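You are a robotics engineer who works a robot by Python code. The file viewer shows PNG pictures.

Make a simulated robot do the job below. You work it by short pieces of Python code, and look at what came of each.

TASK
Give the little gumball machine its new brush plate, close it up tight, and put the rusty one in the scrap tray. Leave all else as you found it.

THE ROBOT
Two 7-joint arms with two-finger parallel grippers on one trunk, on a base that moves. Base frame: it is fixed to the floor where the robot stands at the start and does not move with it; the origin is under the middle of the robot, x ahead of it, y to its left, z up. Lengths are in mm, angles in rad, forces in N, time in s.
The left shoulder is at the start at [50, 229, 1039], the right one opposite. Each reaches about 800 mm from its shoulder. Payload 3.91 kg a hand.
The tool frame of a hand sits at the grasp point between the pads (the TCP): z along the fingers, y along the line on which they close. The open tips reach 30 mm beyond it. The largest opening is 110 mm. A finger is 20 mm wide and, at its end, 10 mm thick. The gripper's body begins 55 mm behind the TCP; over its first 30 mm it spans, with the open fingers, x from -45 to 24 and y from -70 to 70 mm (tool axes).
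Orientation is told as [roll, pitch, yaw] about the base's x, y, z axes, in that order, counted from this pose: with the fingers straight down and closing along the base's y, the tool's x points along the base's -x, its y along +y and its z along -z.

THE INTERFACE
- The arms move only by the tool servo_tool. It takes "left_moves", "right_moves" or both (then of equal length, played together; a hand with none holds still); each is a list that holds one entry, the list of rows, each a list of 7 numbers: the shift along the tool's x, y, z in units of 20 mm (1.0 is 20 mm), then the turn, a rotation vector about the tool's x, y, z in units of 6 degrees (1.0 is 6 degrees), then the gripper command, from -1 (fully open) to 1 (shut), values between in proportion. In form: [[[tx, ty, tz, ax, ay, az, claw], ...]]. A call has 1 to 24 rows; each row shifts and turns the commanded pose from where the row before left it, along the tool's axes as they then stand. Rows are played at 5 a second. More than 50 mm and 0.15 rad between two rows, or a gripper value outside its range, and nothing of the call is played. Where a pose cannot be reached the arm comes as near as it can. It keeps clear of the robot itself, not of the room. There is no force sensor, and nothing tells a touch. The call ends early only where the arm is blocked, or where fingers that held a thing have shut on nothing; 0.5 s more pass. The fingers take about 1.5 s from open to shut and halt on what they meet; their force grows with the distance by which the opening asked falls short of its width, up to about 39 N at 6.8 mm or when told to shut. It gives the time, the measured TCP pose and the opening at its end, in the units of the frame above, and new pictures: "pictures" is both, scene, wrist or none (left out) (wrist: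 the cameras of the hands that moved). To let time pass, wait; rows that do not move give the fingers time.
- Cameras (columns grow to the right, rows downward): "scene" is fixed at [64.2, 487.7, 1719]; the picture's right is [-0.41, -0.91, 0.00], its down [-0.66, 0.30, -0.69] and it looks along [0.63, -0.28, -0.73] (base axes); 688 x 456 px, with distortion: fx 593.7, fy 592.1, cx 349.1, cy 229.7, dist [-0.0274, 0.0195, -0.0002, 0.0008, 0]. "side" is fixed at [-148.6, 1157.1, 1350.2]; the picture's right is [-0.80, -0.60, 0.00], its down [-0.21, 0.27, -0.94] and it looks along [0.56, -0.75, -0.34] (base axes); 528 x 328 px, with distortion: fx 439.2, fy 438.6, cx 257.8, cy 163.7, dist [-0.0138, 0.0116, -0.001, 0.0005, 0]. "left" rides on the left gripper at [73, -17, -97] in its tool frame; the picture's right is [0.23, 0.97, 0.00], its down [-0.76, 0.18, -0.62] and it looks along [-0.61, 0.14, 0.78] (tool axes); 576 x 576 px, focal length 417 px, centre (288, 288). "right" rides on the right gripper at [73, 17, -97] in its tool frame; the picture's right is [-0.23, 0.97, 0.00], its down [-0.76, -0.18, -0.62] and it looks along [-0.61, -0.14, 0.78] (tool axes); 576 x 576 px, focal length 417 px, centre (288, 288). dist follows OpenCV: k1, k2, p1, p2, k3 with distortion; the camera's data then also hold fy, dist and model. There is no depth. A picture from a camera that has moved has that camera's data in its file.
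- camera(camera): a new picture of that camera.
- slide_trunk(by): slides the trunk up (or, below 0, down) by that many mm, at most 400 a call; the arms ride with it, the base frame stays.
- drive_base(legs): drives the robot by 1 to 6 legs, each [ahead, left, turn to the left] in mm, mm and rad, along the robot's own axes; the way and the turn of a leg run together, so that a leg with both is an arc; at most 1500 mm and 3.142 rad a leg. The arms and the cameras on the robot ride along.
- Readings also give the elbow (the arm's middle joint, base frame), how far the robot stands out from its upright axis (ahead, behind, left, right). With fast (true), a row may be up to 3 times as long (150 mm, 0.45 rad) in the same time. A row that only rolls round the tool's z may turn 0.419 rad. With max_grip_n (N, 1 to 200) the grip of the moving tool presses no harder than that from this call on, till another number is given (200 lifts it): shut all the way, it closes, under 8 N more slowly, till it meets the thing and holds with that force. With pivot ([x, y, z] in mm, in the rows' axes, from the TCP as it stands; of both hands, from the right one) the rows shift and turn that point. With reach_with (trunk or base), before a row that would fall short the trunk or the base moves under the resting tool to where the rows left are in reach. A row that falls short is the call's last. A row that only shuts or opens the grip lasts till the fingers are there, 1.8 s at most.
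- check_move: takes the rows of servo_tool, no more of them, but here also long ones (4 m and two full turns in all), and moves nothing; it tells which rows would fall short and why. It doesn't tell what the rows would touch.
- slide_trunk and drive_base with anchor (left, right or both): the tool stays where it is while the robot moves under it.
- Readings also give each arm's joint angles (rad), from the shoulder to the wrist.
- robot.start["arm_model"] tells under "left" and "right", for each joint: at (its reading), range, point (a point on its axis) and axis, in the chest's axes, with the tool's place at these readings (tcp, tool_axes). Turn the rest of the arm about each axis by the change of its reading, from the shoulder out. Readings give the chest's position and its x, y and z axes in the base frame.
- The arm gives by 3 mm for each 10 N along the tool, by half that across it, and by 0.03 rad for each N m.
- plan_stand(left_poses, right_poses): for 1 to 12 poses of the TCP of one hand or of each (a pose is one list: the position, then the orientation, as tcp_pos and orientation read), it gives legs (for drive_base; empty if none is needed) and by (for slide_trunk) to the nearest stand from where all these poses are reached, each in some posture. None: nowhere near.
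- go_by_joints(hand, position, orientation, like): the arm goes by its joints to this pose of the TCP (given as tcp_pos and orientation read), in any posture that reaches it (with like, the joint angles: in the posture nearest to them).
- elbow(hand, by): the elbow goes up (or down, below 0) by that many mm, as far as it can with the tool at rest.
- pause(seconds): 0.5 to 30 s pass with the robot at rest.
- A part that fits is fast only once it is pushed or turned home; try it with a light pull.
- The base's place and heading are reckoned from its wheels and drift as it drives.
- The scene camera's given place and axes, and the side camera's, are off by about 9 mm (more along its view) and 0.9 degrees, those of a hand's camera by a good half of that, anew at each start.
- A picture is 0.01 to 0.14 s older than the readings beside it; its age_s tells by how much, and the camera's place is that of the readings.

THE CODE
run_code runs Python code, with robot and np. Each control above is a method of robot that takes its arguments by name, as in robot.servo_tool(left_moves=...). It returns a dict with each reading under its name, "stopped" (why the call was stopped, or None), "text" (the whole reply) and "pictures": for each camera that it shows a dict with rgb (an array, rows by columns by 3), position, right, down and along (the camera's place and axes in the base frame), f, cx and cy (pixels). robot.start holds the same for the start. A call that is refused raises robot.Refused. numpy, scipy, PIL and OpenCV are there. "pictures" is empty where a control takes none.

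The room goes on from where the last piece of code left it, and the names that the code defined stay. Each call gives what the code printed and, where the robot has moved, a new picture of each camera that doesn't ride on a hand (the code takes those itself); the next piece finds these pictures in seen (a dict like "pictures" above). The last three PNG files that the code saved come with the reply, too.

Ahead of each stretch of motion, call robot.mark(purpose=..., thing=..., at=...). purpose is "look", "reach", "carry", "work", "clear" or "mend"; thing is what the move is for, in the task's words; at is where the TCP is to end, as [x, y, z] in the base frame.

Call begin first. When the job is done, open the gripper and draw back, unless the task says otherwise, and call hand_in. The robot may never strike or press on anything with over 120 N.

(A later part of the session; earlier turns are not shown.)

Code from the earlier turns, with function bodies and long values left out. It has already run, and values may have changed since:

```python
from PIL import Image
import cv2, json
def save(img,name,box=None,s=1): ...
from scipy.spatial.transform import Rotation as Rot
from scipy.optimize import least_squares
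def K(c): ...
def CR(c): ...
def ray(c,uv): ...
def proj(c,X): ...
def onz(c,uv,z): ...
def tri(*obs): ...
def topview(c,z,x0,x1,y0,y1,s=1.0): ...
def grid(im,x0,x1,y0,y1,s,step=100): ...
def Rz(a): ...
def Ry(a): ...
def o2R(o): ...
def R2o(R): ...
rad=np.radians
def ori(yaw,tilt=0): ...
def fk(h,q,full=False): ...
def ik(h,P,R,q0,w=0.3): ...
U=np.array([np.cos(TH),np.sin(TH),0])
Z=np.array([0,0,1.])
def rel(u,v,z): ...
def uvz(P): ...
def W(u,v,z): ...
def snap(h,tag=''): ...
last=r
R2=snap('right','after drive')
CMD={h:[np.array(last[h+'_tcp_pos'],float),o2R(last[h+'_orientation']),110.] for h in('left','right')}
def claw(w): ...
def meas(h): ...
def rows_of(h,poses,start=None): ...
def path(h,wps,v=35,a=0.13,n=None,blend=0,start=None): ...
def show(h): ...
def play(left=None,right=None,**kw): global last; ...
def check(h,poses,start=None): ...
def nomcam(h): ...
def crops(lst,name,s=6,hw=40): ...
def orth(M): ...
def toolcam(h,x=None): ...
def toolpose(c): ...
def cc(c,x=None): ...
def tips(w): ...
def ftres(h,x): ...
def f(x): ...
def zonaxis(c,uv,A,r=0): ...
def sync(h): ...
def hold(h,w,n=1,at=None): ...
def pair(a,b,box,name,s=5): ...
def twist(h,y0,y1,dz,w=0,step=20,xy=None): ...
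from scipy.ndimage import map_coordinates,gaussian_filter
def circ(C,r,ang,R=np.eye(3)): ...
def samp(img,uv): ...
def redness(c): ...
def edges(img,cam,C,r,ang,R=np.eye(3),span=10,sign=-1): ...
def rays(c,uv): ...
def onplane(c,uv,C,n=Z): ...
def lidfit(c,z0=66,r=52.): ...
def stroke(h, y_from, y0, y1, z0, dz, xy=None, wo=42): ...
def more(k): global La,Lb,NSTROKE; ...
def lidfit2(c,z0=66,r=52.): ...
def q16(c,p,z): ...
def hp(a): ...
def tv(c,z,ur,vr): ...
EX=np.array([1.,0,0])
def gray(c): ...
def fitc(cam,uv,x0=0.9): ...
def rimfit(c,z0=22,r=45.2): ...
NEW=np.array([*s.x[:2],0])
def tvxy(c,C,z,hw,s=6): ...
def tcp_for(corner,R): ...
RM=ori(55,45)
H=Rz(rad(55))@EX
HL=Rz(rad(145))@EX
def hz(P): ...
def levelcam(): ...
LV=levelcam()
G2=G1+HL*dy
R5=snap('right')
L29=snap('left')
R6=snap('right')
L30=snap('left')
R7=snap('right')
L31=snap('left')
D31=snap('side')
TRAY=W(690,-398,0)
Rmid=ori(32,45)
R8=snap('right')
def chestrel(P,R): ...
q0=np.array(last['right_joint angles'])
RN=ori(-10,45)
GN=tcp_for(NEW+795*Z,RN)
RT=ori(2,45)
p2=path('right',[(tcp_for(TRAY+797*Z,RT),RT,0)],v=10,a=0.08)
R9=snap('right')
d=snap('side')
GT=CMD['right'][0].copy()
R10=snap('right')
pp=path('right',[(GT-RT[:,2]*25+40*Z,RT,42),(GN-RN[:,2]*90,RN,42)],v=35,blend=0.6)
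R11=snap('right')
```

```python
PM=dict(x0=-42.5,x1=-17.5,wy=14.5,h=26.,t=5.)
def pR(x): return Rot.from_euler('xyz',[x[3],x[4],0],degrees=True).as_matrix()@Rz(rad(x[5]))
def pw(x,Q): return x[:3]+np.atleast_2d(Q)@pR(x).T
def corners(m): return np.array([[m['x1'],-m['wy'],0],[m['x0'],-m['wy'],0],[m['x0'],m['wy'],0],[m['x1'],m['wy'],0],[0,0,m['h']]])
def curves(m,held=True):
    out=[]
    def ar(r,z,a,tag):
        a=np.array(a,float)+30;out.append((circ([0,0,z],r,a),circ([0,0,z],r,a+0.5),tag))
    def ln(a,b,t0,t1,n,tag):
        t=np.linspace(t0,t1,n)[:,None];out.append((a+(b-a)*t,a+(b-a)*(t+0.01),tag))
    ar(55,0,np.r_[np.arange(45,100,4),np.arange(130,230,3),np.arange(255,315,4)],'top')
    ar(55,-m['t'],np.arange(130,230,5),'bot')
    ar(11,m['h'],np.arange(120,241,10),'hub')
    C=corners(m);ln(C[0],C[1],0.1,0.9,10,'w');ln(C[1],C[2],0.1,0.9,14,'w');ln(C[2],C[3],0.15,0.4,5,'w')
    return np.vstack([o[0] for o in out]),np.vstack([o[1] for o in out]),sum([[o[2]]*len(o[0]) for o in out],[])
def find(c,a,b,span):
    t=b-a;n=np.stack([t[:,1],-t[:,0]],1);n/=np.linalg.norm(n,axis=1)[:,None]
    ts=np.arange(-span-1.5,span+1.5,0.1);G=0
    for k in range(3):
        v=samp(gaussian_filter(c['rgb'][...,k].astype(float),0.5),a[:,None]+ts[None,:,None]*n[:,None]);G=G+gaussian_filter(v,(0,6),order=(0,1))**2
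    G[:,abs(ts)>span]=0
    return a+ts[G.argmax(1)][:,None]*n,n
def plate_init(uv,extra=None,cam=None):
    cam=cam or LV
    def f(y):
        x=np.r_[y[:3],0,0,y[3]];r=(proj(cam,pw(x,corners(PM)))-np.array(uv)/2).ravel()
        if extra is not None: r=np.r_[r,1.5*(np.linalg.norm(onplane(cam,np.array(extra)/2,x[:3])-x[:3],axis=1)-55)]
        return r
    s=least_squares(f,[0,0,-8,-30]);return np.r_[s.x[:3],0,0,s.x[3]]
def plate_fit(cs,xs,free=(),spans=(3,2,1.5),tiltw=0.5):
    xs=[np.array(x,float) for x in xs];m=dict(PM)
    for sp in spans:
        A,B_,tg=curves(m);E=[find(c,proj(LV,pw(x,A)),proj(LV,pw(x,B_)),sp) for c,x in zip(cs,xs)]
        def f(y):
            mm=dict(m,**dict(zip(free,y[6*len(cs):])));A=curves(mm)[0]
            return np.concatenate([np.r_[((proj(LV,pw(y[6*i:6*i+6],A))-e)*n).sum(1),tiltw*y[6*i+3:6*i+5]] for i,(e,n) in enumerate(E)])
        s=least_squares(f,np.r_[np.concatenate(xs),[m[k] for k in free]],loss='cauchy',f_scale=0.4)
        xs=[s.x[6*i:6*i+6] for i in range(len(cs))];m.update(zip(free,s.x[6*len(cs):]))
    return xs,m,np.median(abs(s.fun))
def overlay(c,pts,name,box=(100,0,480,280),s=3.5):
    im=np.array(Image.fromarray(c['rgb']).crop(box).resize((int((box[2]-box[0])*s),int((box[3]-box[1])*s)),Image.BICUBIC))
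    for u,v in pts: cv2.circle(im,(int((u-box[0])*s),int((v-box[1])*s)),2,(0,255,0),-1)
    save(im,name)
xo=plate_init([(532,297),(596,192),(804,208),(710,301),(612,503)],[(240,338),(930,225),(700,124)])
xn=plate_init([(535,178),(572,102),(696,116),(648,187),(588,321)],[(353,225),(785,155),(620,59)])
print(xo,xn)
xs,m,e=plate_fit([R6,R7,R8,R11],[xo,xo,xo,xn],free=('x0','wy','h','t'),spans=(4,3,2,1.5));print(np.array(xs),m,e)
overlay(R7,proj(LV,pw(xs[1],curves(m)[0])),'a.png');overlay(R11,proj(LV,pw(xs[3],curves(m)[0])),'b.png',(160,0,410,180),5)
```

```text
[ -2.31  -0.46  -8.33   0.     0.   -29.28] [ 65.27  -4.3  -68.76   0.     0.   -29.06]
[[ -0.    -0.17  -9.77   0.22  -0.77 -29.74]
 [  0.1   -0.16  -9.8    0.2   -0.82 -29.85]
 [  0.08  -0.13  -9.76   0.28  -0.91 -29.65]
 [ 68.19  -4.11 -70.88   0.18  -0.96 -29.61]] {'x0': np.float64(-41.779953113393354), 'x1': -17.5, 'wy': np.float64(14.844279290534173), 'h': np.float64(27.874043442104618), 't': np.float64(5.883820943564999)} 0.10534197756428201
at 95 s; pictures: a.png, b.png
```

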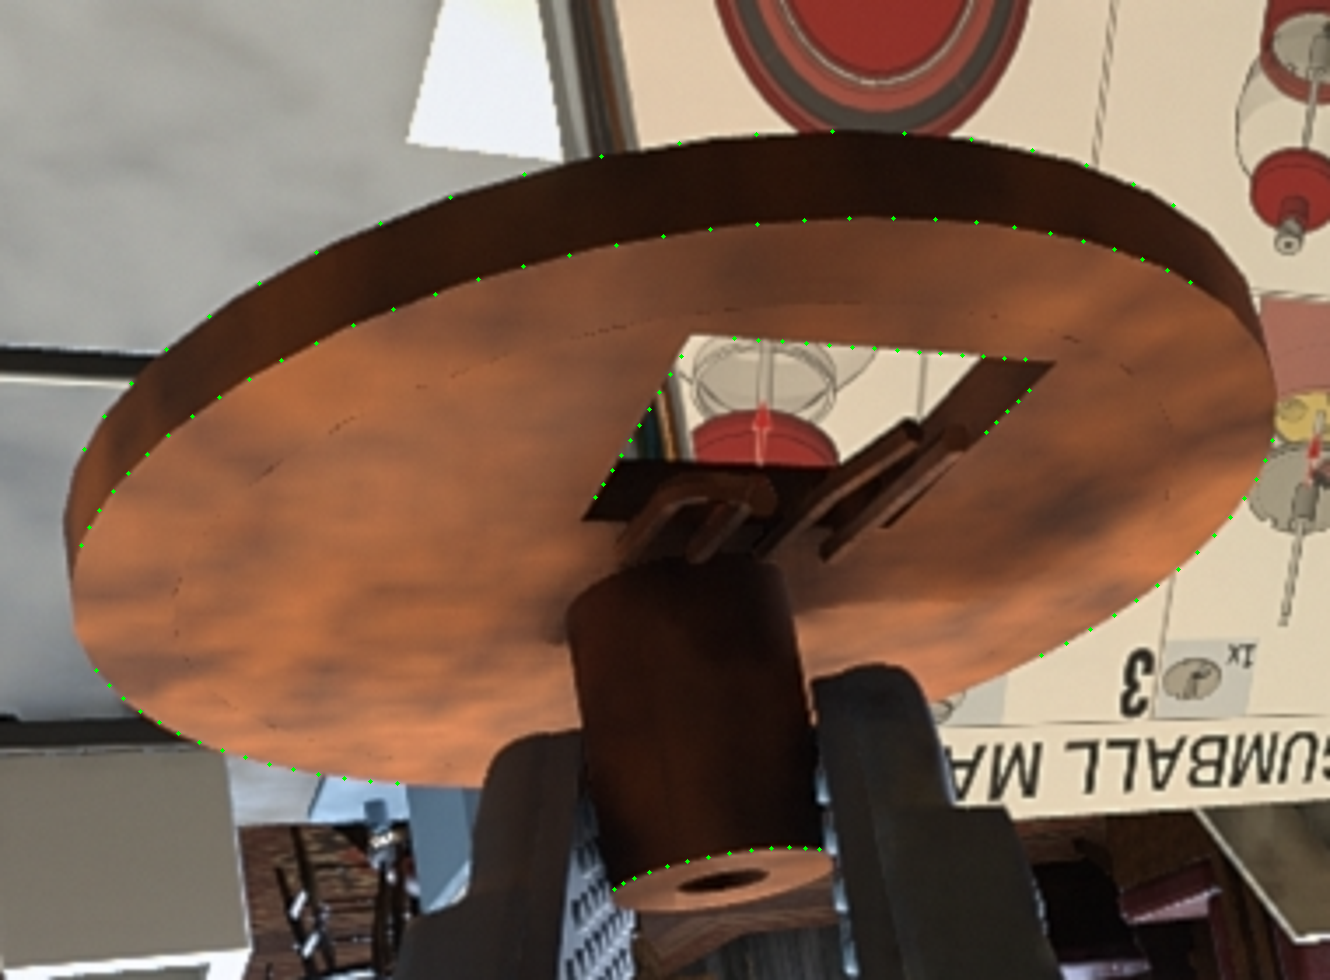

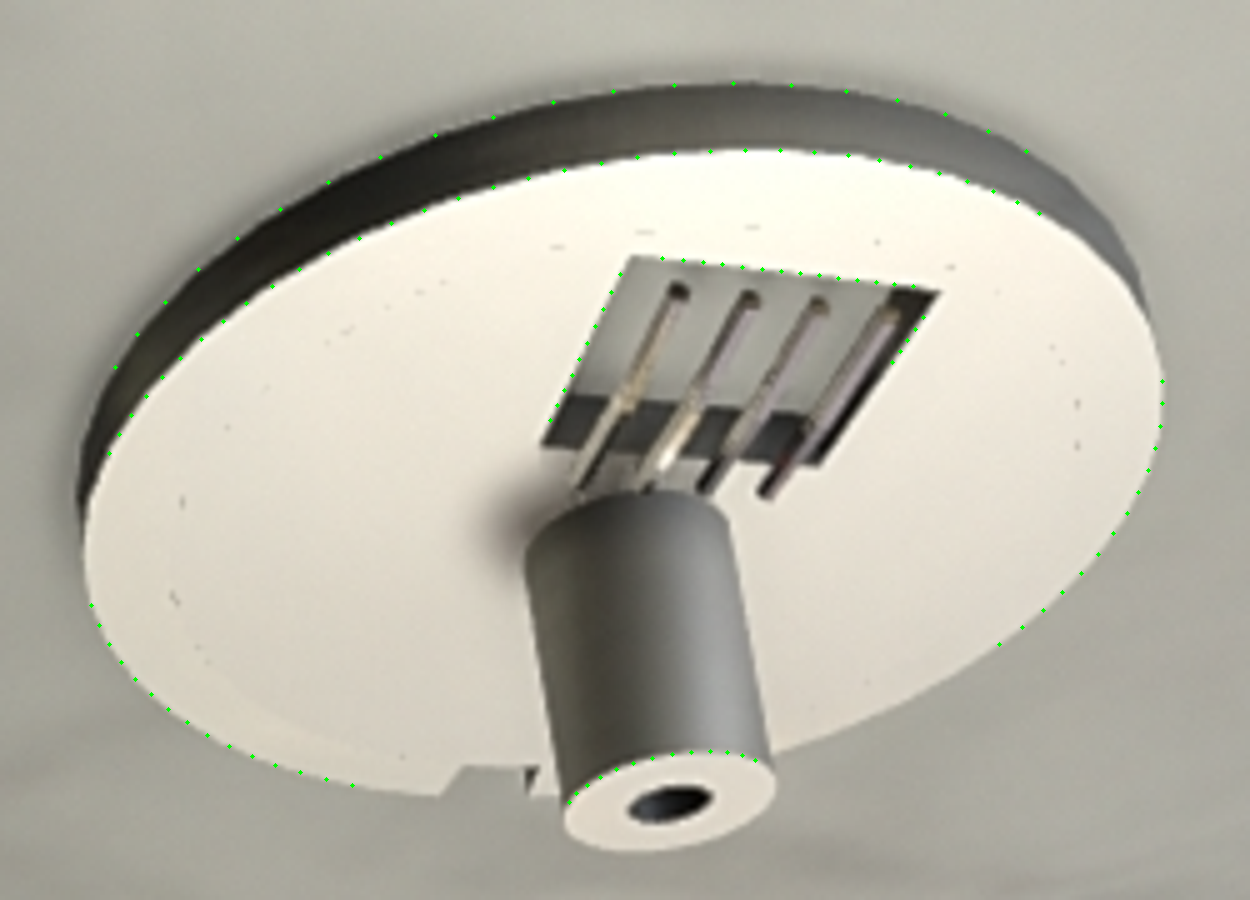

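```python
PM.update(m);XO=np.mean(xs[:3],0);xn=xs[3]
tl=Rot.from_euler('xyz',[xn[3],xn[4],0],degrees=True).as_matrix()
d=tl.T@(xn[:3]-XO[:3]);print(d)
GN2=CMD['right'][0]+Rz(rad(-10))@d
p=path('right',[(GN2,RN,40)],v=20);check('right',p)
play(right=p)
R12=snap('right');x12,_,e=plate_fit([R12],[XO],spans=(9,6,4,2,1.5));print(x12,e)
overlay(R12,proj(LV,pw(x12[0],curves(PM)[0])),'a.png')
```

```text
[ 67.1   -4.16 -62.22]
every row is in reach
right t 96.3 P [ 936.3 -255.6  823.8] o [  0.29 -44.92  -9.91] w 39.3 | dP [-2.84  2.9  -0.9 ] dR [0.21 0.04 0.29] 
   q [1.471, 0.763, -2.546, 1.744, -2.868, 1.065, -0.641] chest z 1253.1
[array([  0.5 ,  -0.3 , -10.53,   0.22,  -0.83, -29.56])] 0.10263897562530194
at 96 s; pictures: scene, side, a.png
```

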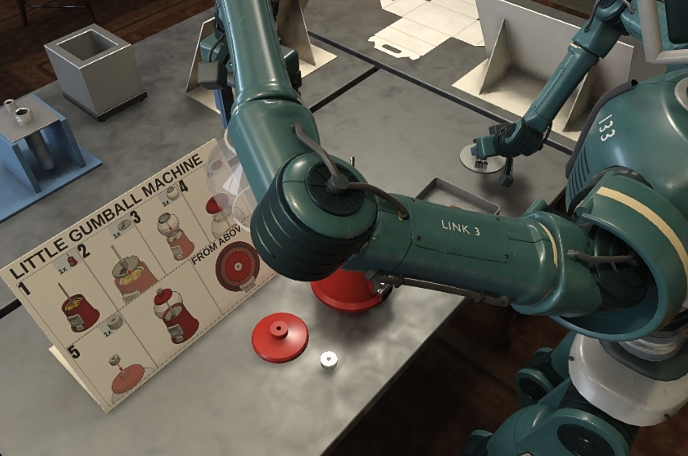

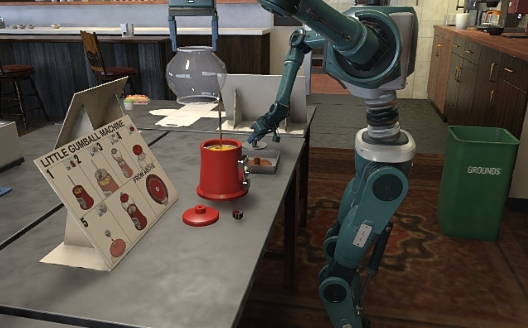

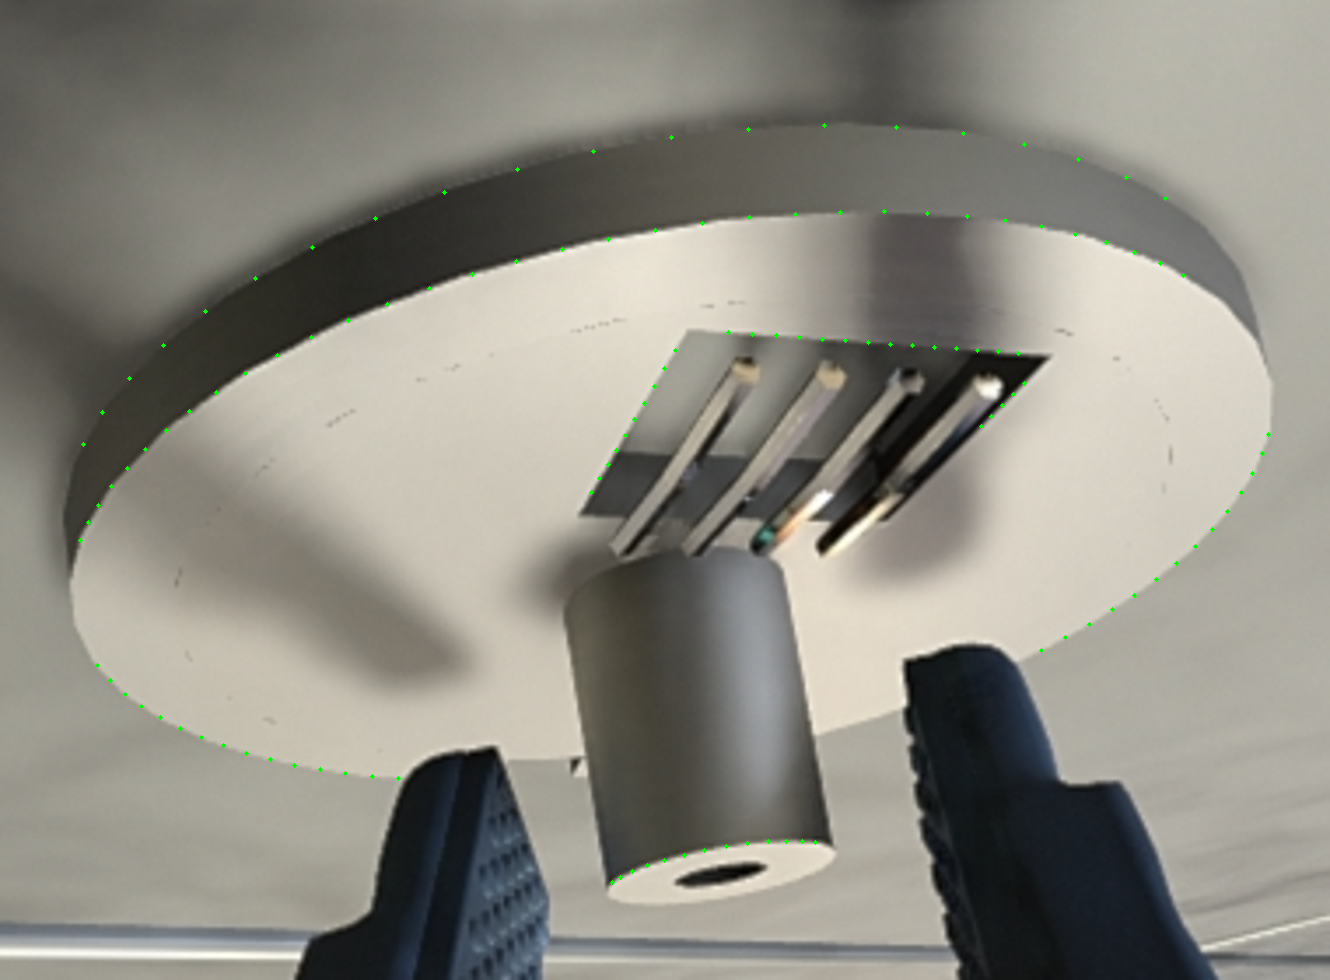

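```python
GN3=GN2+Rz(rad(-10))@np.array([0.6,-0.1,-1.0])
p=path('right',[(GN3,RN,34)],n=1);p+=hold('right',0,1,p[-1])
play(right=p)
R13=snap('right');x13,_,e=plate_fit([R13],[XO],spans=(6,4,2,1.5));print(x13,e,XO)
def aim(x,dz):
    """hand pose that puts the held plate (pose x) where the old one was, dz above its seat"""
    y=55-(x[5]-XO[5]);R=ori(y,45)
    C=G2+RM@np.array([10,0,30.])+Rz(rad(55))@XO[:3]+dz*Z
    return tcp_for(C-Rz(rad(y))@x[:3],R),R
if 19<last['right_width']<24:
    x=x13[0]
    robot.mark(purpose='carry',thing='new brush plate: onto the rod',at=aim(x,0)[0].round().tolist())
    p=path('right',[(GN3+70*Z,RN,0),(tcp_for(W(730,-520,1040),ori(5,45)),ori(5,45),0),(tcp_for(W(725,-330,1138),Rmid),Rmid,0),(*aim(x,200),0)],v=40,blend=1.0)
    p+=path('right',[(*aim(x,185),0)],v=8,start=p[-1]);print(len(p));check('right',p[:24])
    play(right=p)
    R14=snap('right');L32=snap('left');D32=snap('side');S32=snap('scene')
    x14,_,e=plate_fit([R14],[XO],spans=(6,4,2,1.5));print(x14,e,rimfit(L32))
    save(R14['rgb'],'a.png',(0,0,576,400),2);pair(L31,L32,(120,150,300,370),'b.png',4);pair(D31,D32,(185,60,265,160),'c.png',9)
```

```text
right t 97.0 P [ 937.4 -258.   822.6] o [  0.17 -44.92  -9.91] w 21.2 | dP [-2.31  0.71 -1.1 ] dR [0.13 0.06 0.21] 
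   q [1.468, 0.759, -2.545, 1.738, -2.868, 1.065, -0.639] chest z 1253.1
[array([  0.36,  -0.16,  -9.1 ,   0.27,  -0.82, -29.53])] 0.10434260288319919 [  0.06  -0.15  -9.77   0.23  -0.83 -29.75]
22
every row is in reach
right t 101.7 P [ 729.5  175.4 1151.1] o [  0.4  -45.21  54.72] w 21.0 | dP [-2.81  1.16 -0.01] dR [0.33 0.11 0.22] 
   q [1.857, 0.138, -1.733, 1.854, -2.121, 1.14, -1.73] chest z 1252.2
[array([  0.29,  -0.15,  -9.07,   0.23,  -0.81, -29.61])] 0.10724293739679391 (array([ 1.02, -0.08, 22.36]), np.float64(0.10549974144541352))
at 102 s; pictures: scene, side, a.png, b.png, c.png
```

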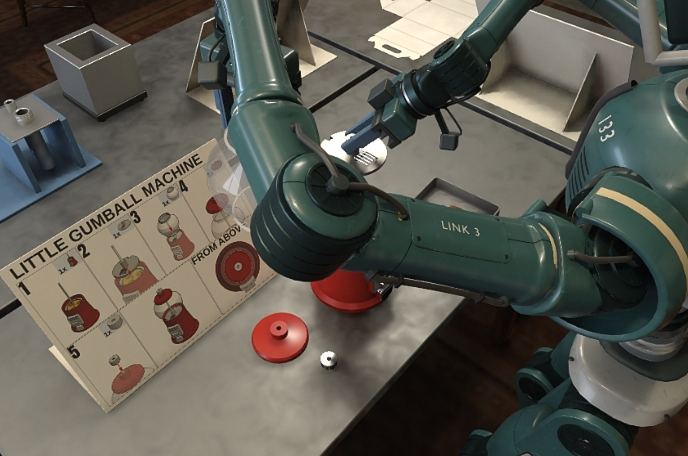

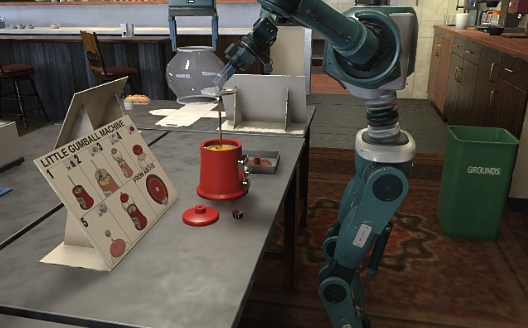

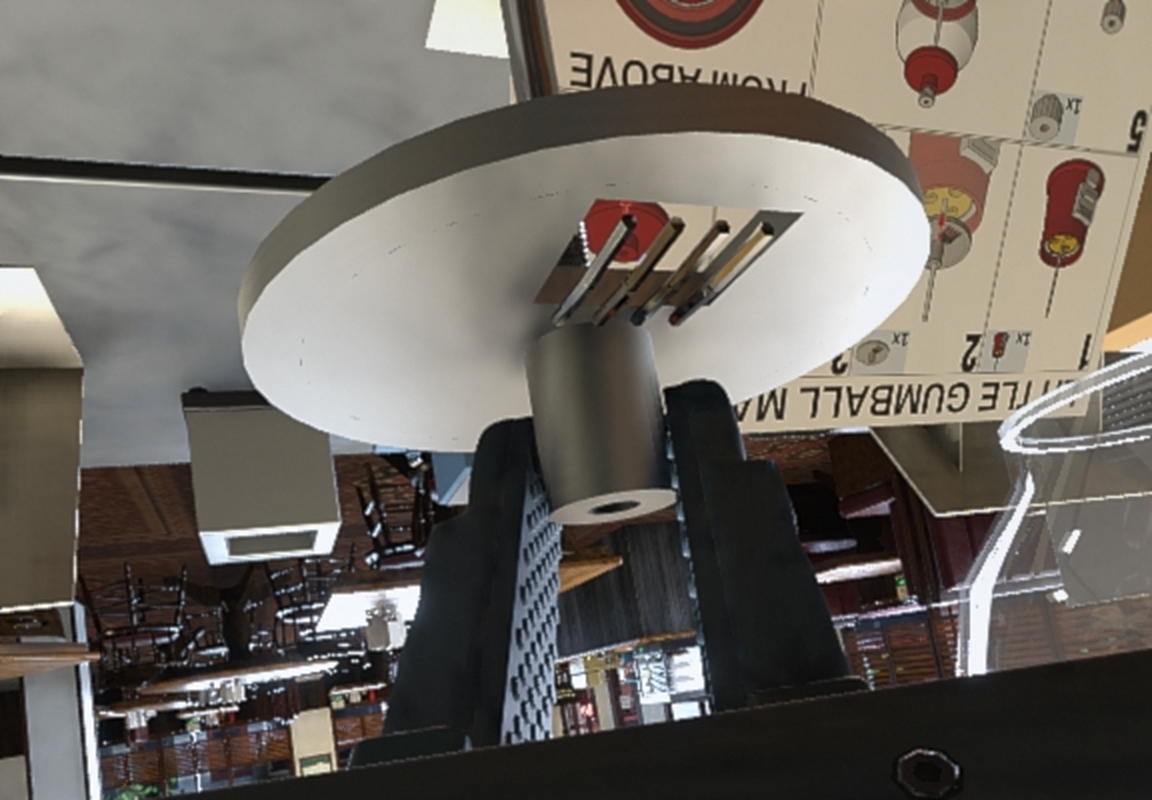

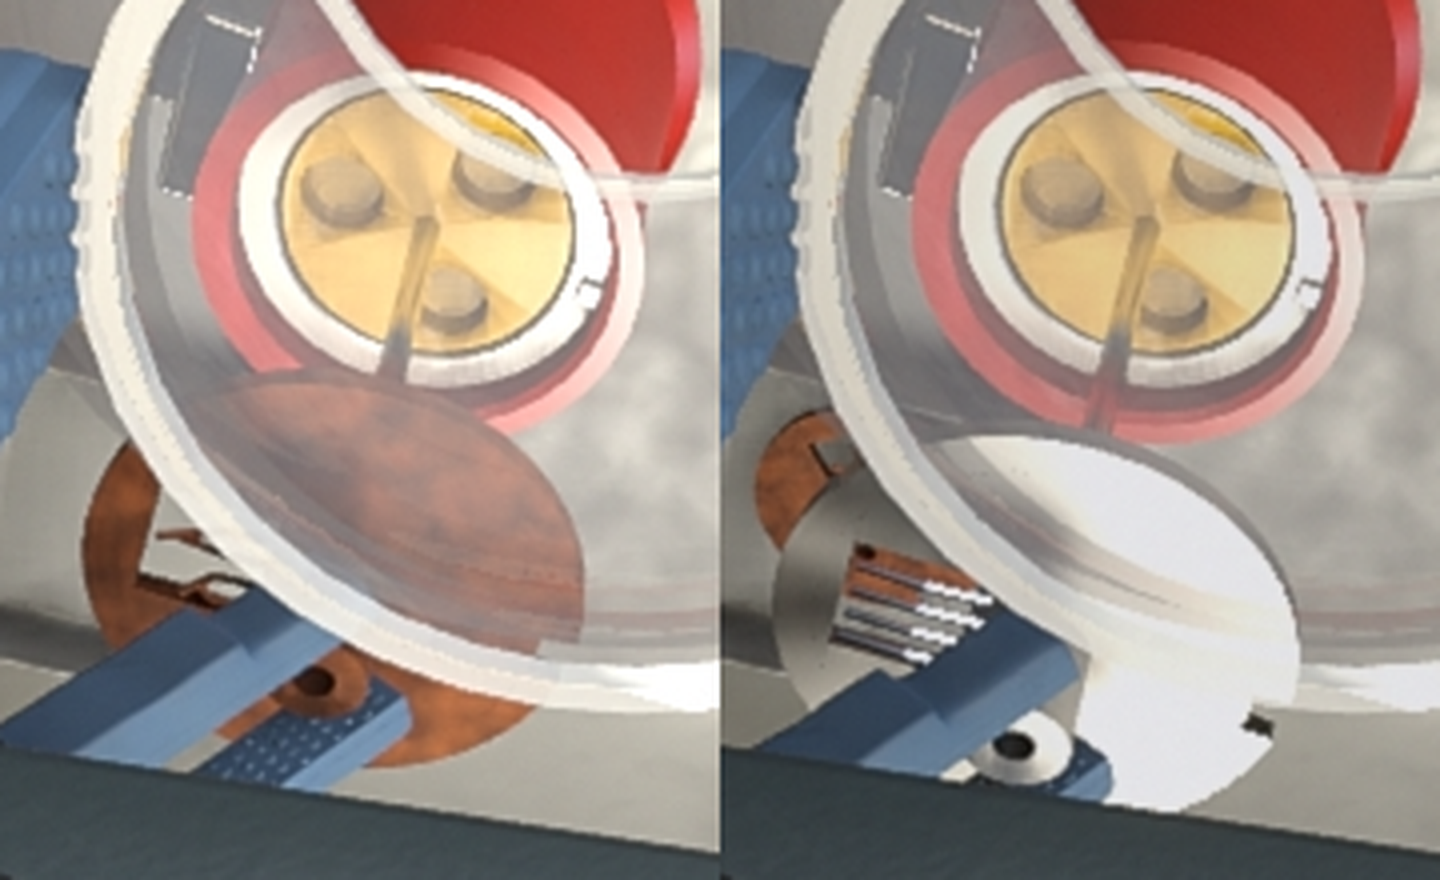

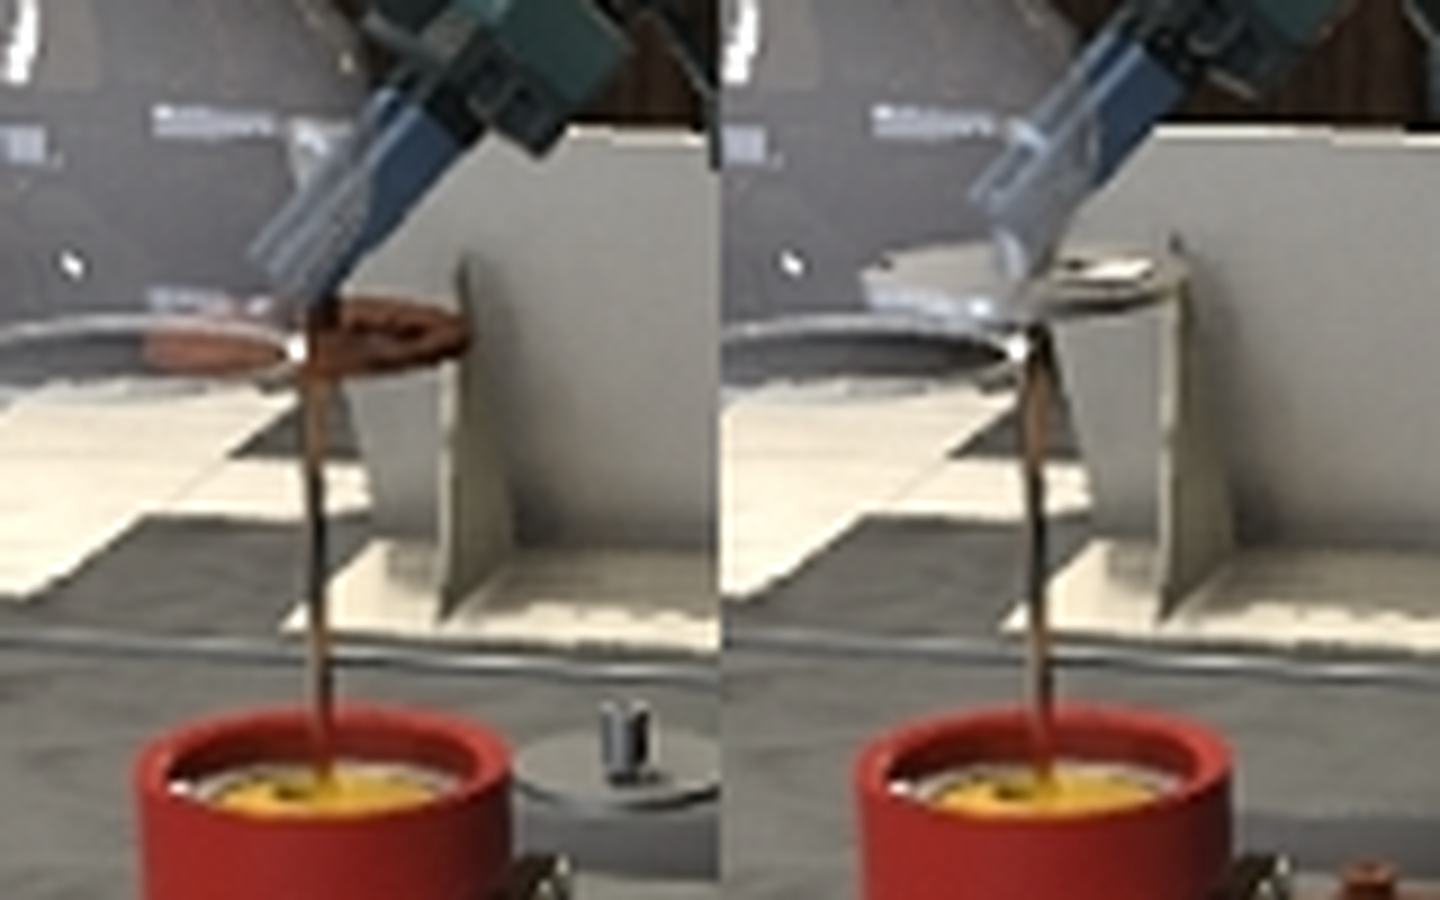

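```python
save(np.vstack([R7['rgb'][0:50,230:300],R14['rgb'][0:50,230:300]]),'a.png',None,12)
def blob(c,uv,r=9):
    g=gray(c);u,v=int(uv[0]),int(uv[1]);w=g[v-r:v+r+1,u-r:u+r+1];w=cv2.resize(w,None,fx=8,fy=8,interpolation=cv2.INTER_CUBIC)
    yy,xx=(np.mgrid[:w.shape[0],:w.shape[1]]+0.5)/8-r;d=np.hypot(xx-0.5,yy-0.5)
    th=(np.median(w[d<2.5])+np.median(w[(d>5.5)&(d<7)]))/2;m=(w<th)&(d<6.5)
    return np.array([u+xx[m].mean(),v+yy[m].mean()])
h0=blob(L31,(120+317/4,150+681/4));h1=blob(L32,(120+(1013-720)/4,150+745/4));print(h0,h1)
a=gray(L31)[150:235,170:280].astype(np.float32);b=gray(L32)[150:235,170:280].astype(np.float32)
Wm=np.eye(2,3,dtype=np.float32);_,Wm=cv2.findTransformECC(a,b,Wm,cv2.MOTION_TRANSLATION);sh=Wm[:,2];print('bg shift',sh)
c=cc(L31)
for dz in(18,19,20,21):
    d=onz(c,h1-sh,1124+dz)-onz(c,h0,1124);print(dz,'H',d@H,'HL',d@HL,'u',d@U)
for c in(R7,R14):
    g=gray(c)
    for row in(8,24,40):
        pr=g[row-2:row+3,235:295].mean(0);dd=np.diff(pr);l=dd[:25].argmin();r_=30+dd[30:].argmax()
        sub=lambda k:235+k+1+0.5*(dd[k-1]-dd[k+1])/(dd[k-1]-2*dd[k]+dd[k+1])
        print(row,sub(l).round(2),sub(r_).round(2),onplane(LV,[(sub(l),row+.5),(sub(r_),row+.5)],[0,0,0],EX)[:,1:].ravel())
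```

```text
[198.77 321.58] [193.42 336.62]
bg shift [-0.05 -0.11]
18 H -0.9484401939928405 HL 0.7511514944134695 u -1.1969490491747758
19 H -0.48459506963536036 HL 1.7271750980647598 u -1.2832591898852908
20 H -0.020749945277945384 HL 2.703198701716143 u -1.3695693305959091
21 H 0.4430951790794929 HL 3.6792223053675426 u -1.4558794713065153
8 255.01 276.9 [ -3.5  -72.83   4.22 -70.48]
24 257.89 279.61 [ -3.46 -66.47   4.17 -64.21]
40 260.1 282.41 [ -3.65 -60.24   4.15 -57.98]
8 251.19 273.12 [ -4.86 -73.25   2.9  -70.89]
24 254.04 275.92 [ -4.82 -66.87   2.89 -64.59]
40 256.41 278.8 [ -4.95 -60.61   2.9  -58.34]
at 102 s; pictures: a.png
```

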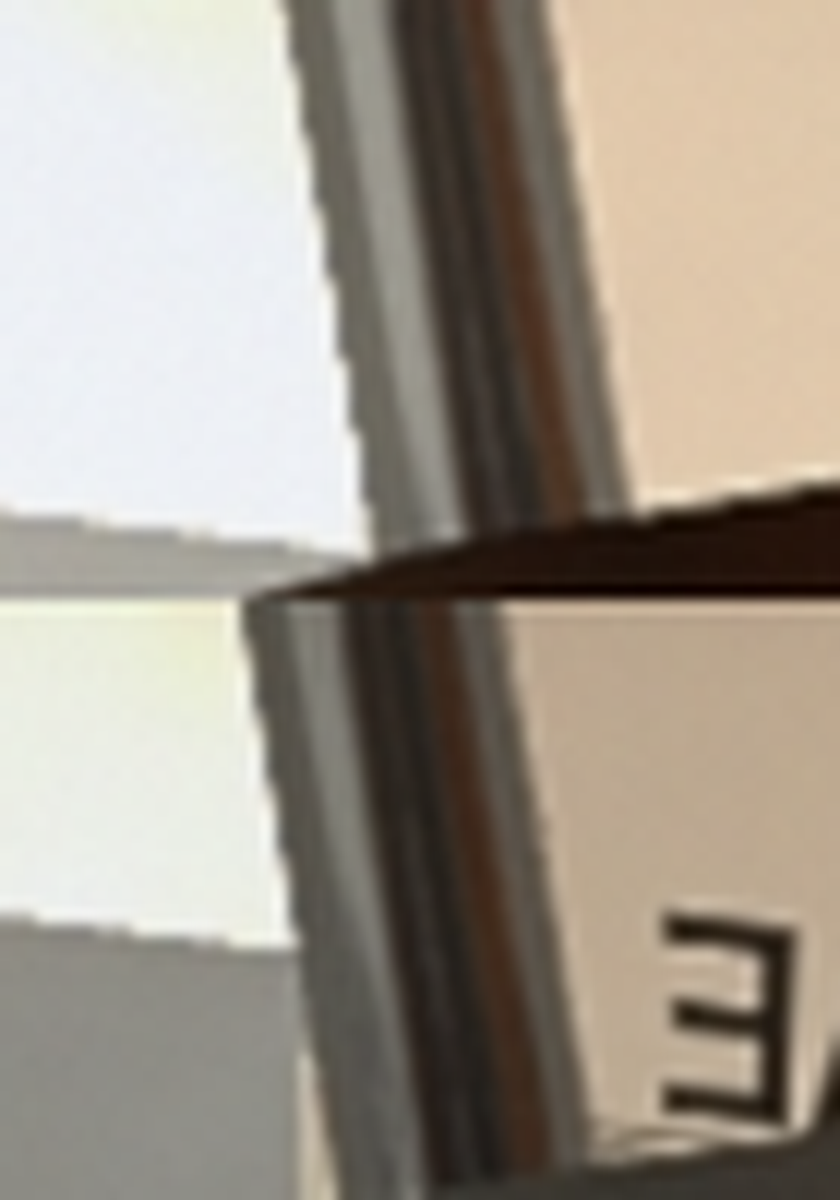

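```python
x=x13[0];COR=-1.3*HL+0.6*H
def at(dz): P,R=aim(x,dz);return (P+COR,R,0)
p=path('right',[at(181)],n=2);p+=path('right',[at(171)],v=4,start=p[-1])
play(right=p)
R15=snap('right');L33=snap('left')
x15,_,e=plate_fit([R15],[XO],spans=(6,4,2,1.5));print(x15,e)
save(R15['rgb'],'a.png',(0,0,576,400),2);pair(L31,L33,(120,150,300,370),'b.png',4)
def rodpos(c):
    g=gray(c)
    for row in(8,24,40):
        pr=g[row-2:row+3,235:295].mean(0);dd=np.diff(pr);l=dd[:28].argmin();r_=30+dd[30:].argmax()
        sub=lambda k:235+k+1+0.5*(dd[k-1]-dd[k+1])/(dd[k-1]-2*dd[k]+dd[k+1])
        print(row,onplane(LV,[(sub(l),row+.5),(sub(r_),row+.5)],[0,0,0],EX)[:,1:].ravel())
rodpos(R15)
```

```text
right t 103.2 P [ 732.7  174.6 1135.9] o [  0.29 -45.21  54.72] w 21.0 | dP [-1.02  0.61 -1.21] dR [0.29 0.05 0.14] 
   q [1.833, 0.136, -1.756, 1.855, -2.161, 1.127, -1.712] chest z 1252.2
[array([  0.31,  -0.15,  -9.07,   0.24,  -0.82, -29.59])] 0.10350899313064055
8 [ -3.17 -72.73   4.59 -70.37]
24 [ -3.18 -66.39   4.59 -64.08]
40 [ -3.31 -60.14   4.5  -57.88]
at 103 s; pictures: scene, side, a.png, b.png
```

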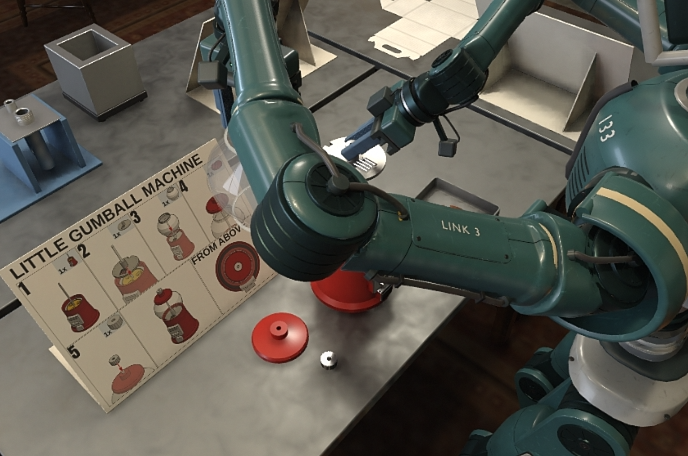

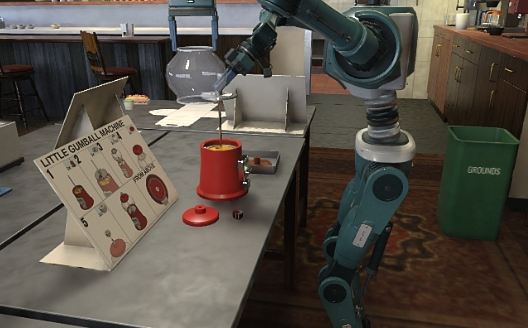

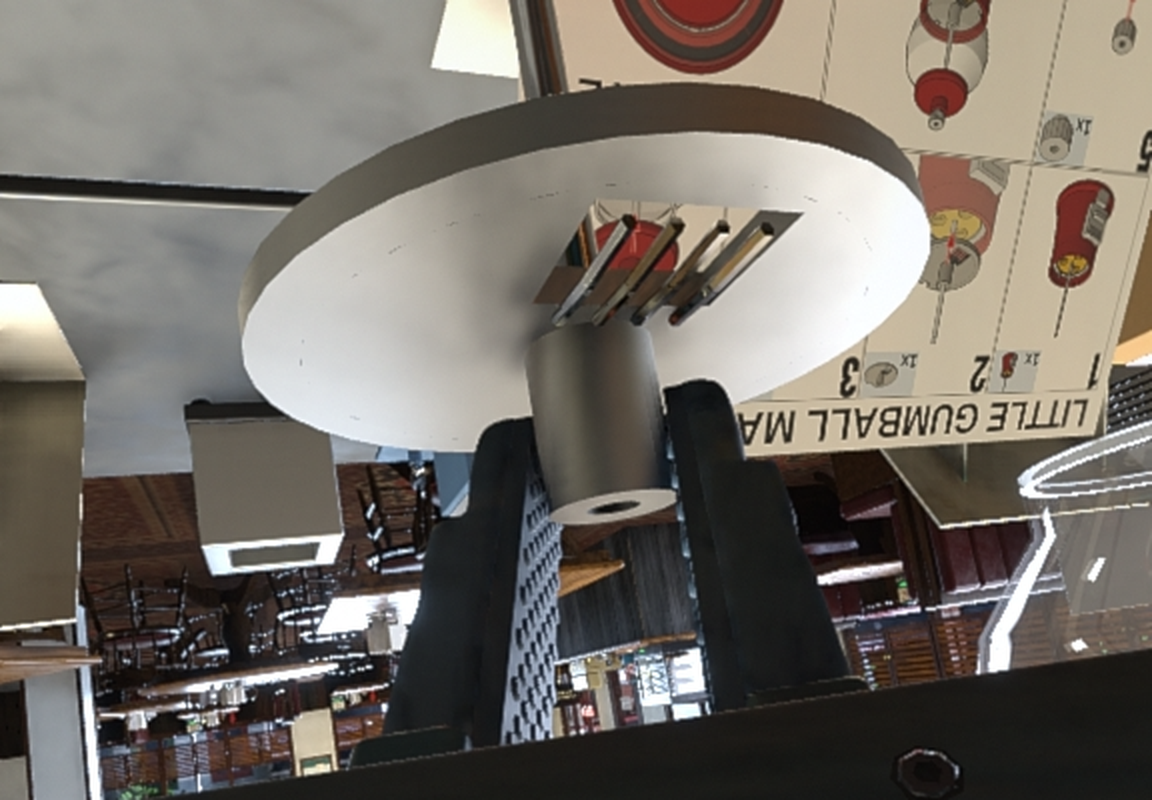

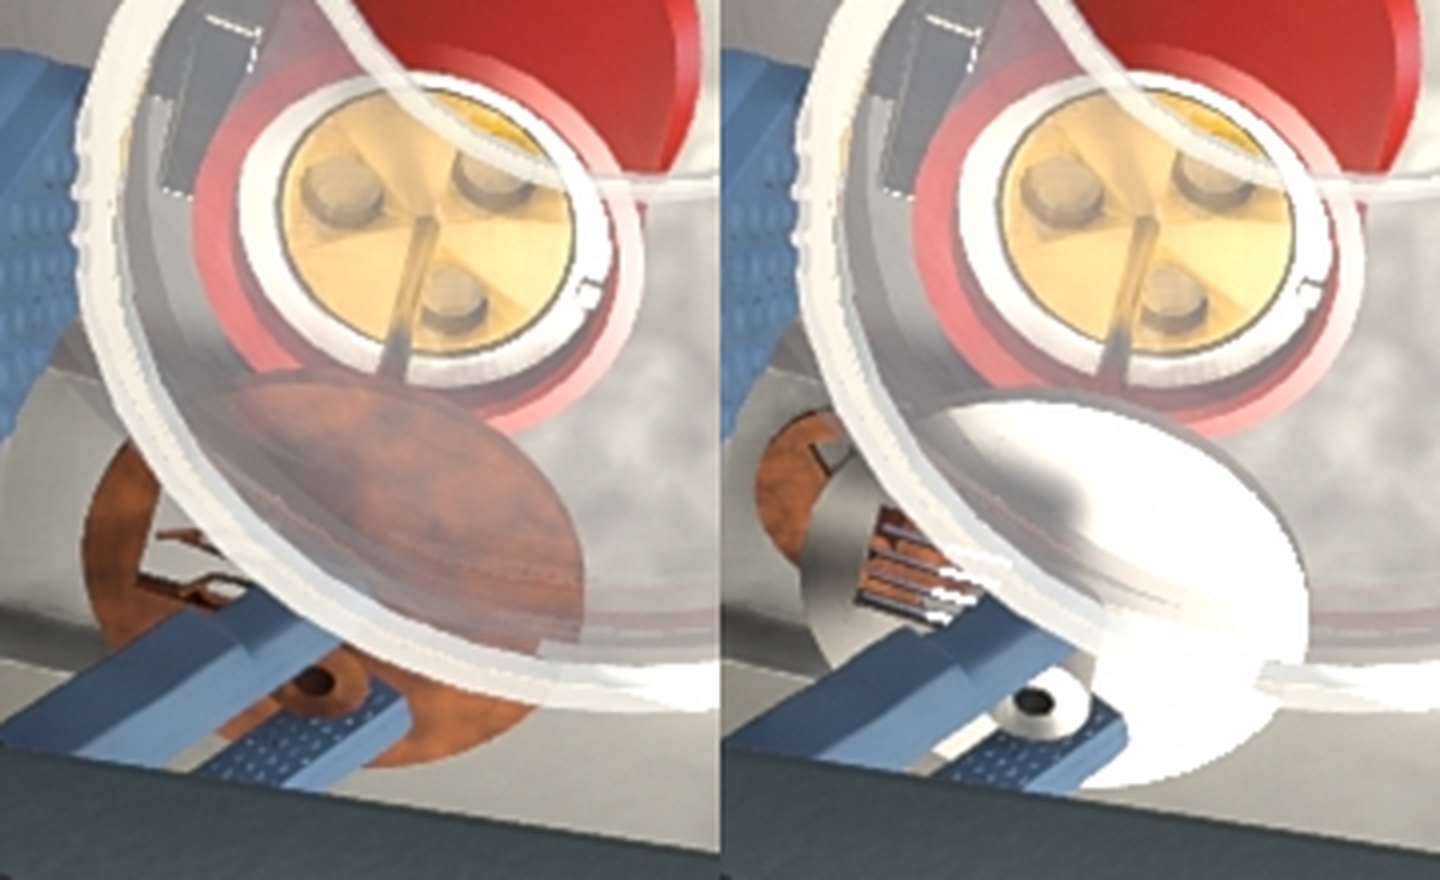

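```python
COR=-1.0*HL+0.5*H
p=path('right',[at(155)],v=7,n=2);p+=path('right',[at(30)],v=18,start=p[-1]);check('right',p)
play(right=p)
R16=snap('right');L34=snap('left')
x16,_,e=plate_fit([R16],[XO],spans=(6,4,2,1.5));print(x16,e)
save(np.vstack([R6['rgb'][:380],R16['rgb'][:380]]),'a.png',None,1.7);pair(L30,L34,(150,150,300,290),'b.png',5)
```

```text
every row is in reach
right t 106.4 P [731.9 175.1 995.8] o [  0.11 -45.09  54.6 ] w 21.0 | dP [-1.52  1.02 -0.31] dR [ 0.12  0.01 -0.1 ] 
   q [1.564, 0.077, -1.958, 1.773, -2.527, 1.047, -1.541] chest z 1252.2
[array([  0.29,  -0.14,  -9.07,   0.27,  -0.8 , -29.58])] 0.10717562595781113
at 106 s; pictures: scene, side, a.png, b.png
```

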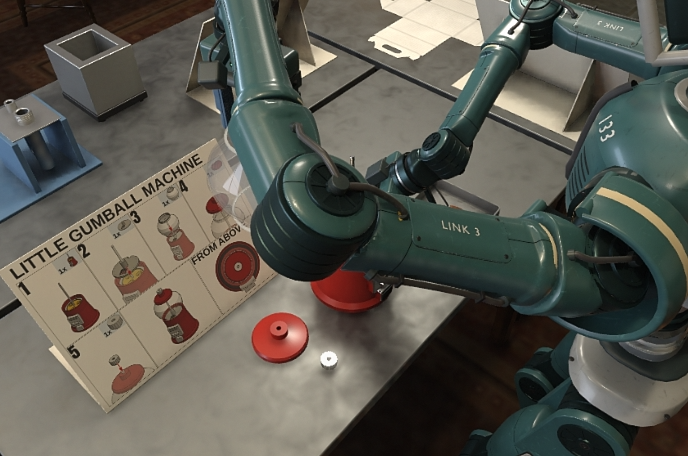

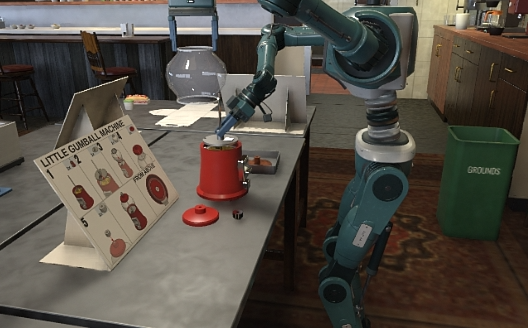

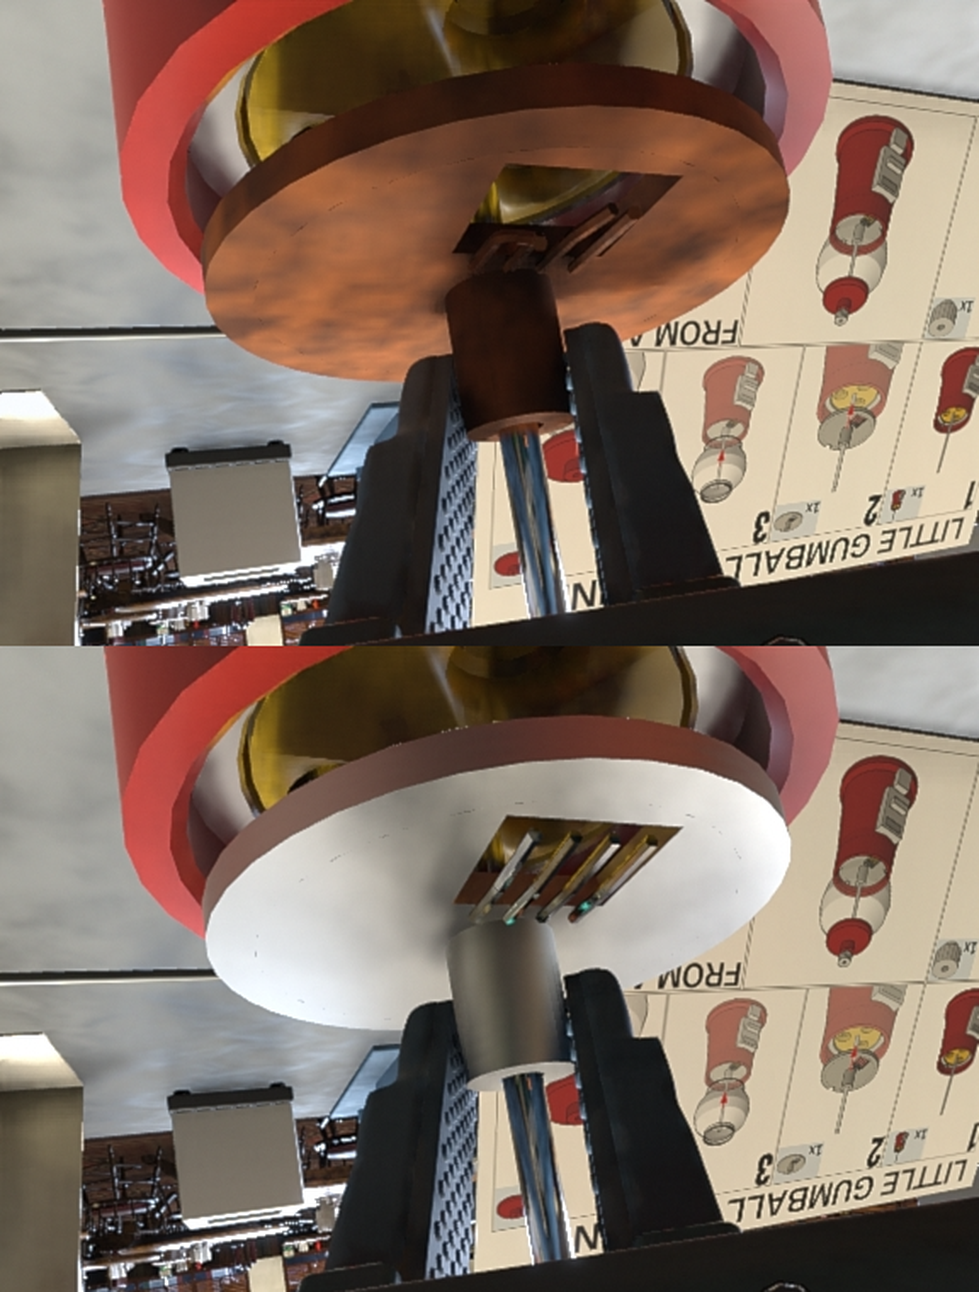

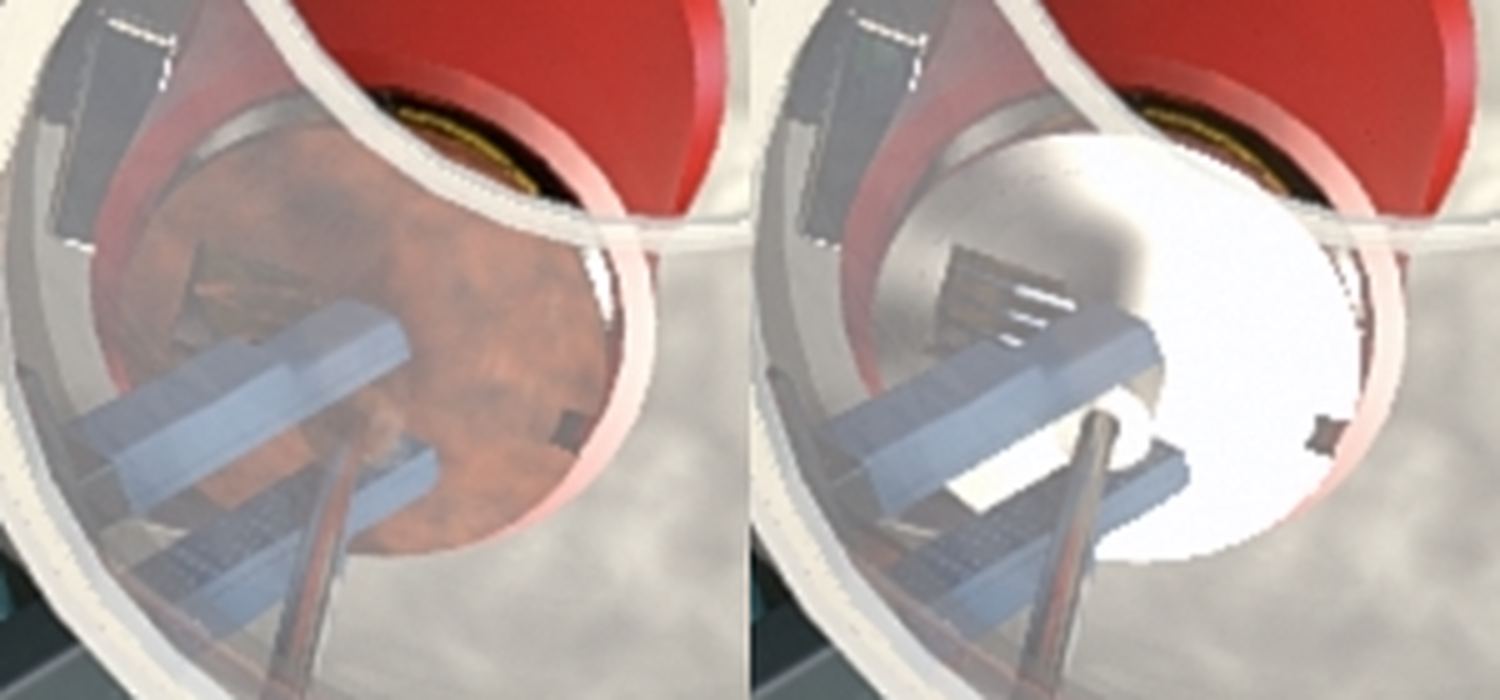

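```python
COR=-0.3*HL+0.3*H
x=x13[0].copy();x[5]-=0.25
robot.mark(purpose='work',thing='new brush plate: press home on its key',at=at(0)[0].round().tolist())
p=path('right',[at(10)],v=8);p+=path('right',[at(-2)],v=3.5,start=p[-1])
play(right=p)
R17=snap('right');L35=snap('left')
save(np.vstack([R5['rgb'][:380],R17['rgb'][:380]]),'a.png',None,1.7);pair(L29,L35,(150,150,300,290),'b.png',5)
```

```text
right t 108.4 P [732.4 176.9 966.4] o [  0.06 -44.98  54.83] w 21.0 | dP [-0.38  2.62  2.29] dR [ 0.    0.05 -0.16] 
   q [1.503, 0.061, -1.995, 1.726, -2.594, 1.021, -1.52] chest z 1252.4
at 108 s; pictures: scene, side, a.png, b.png
```

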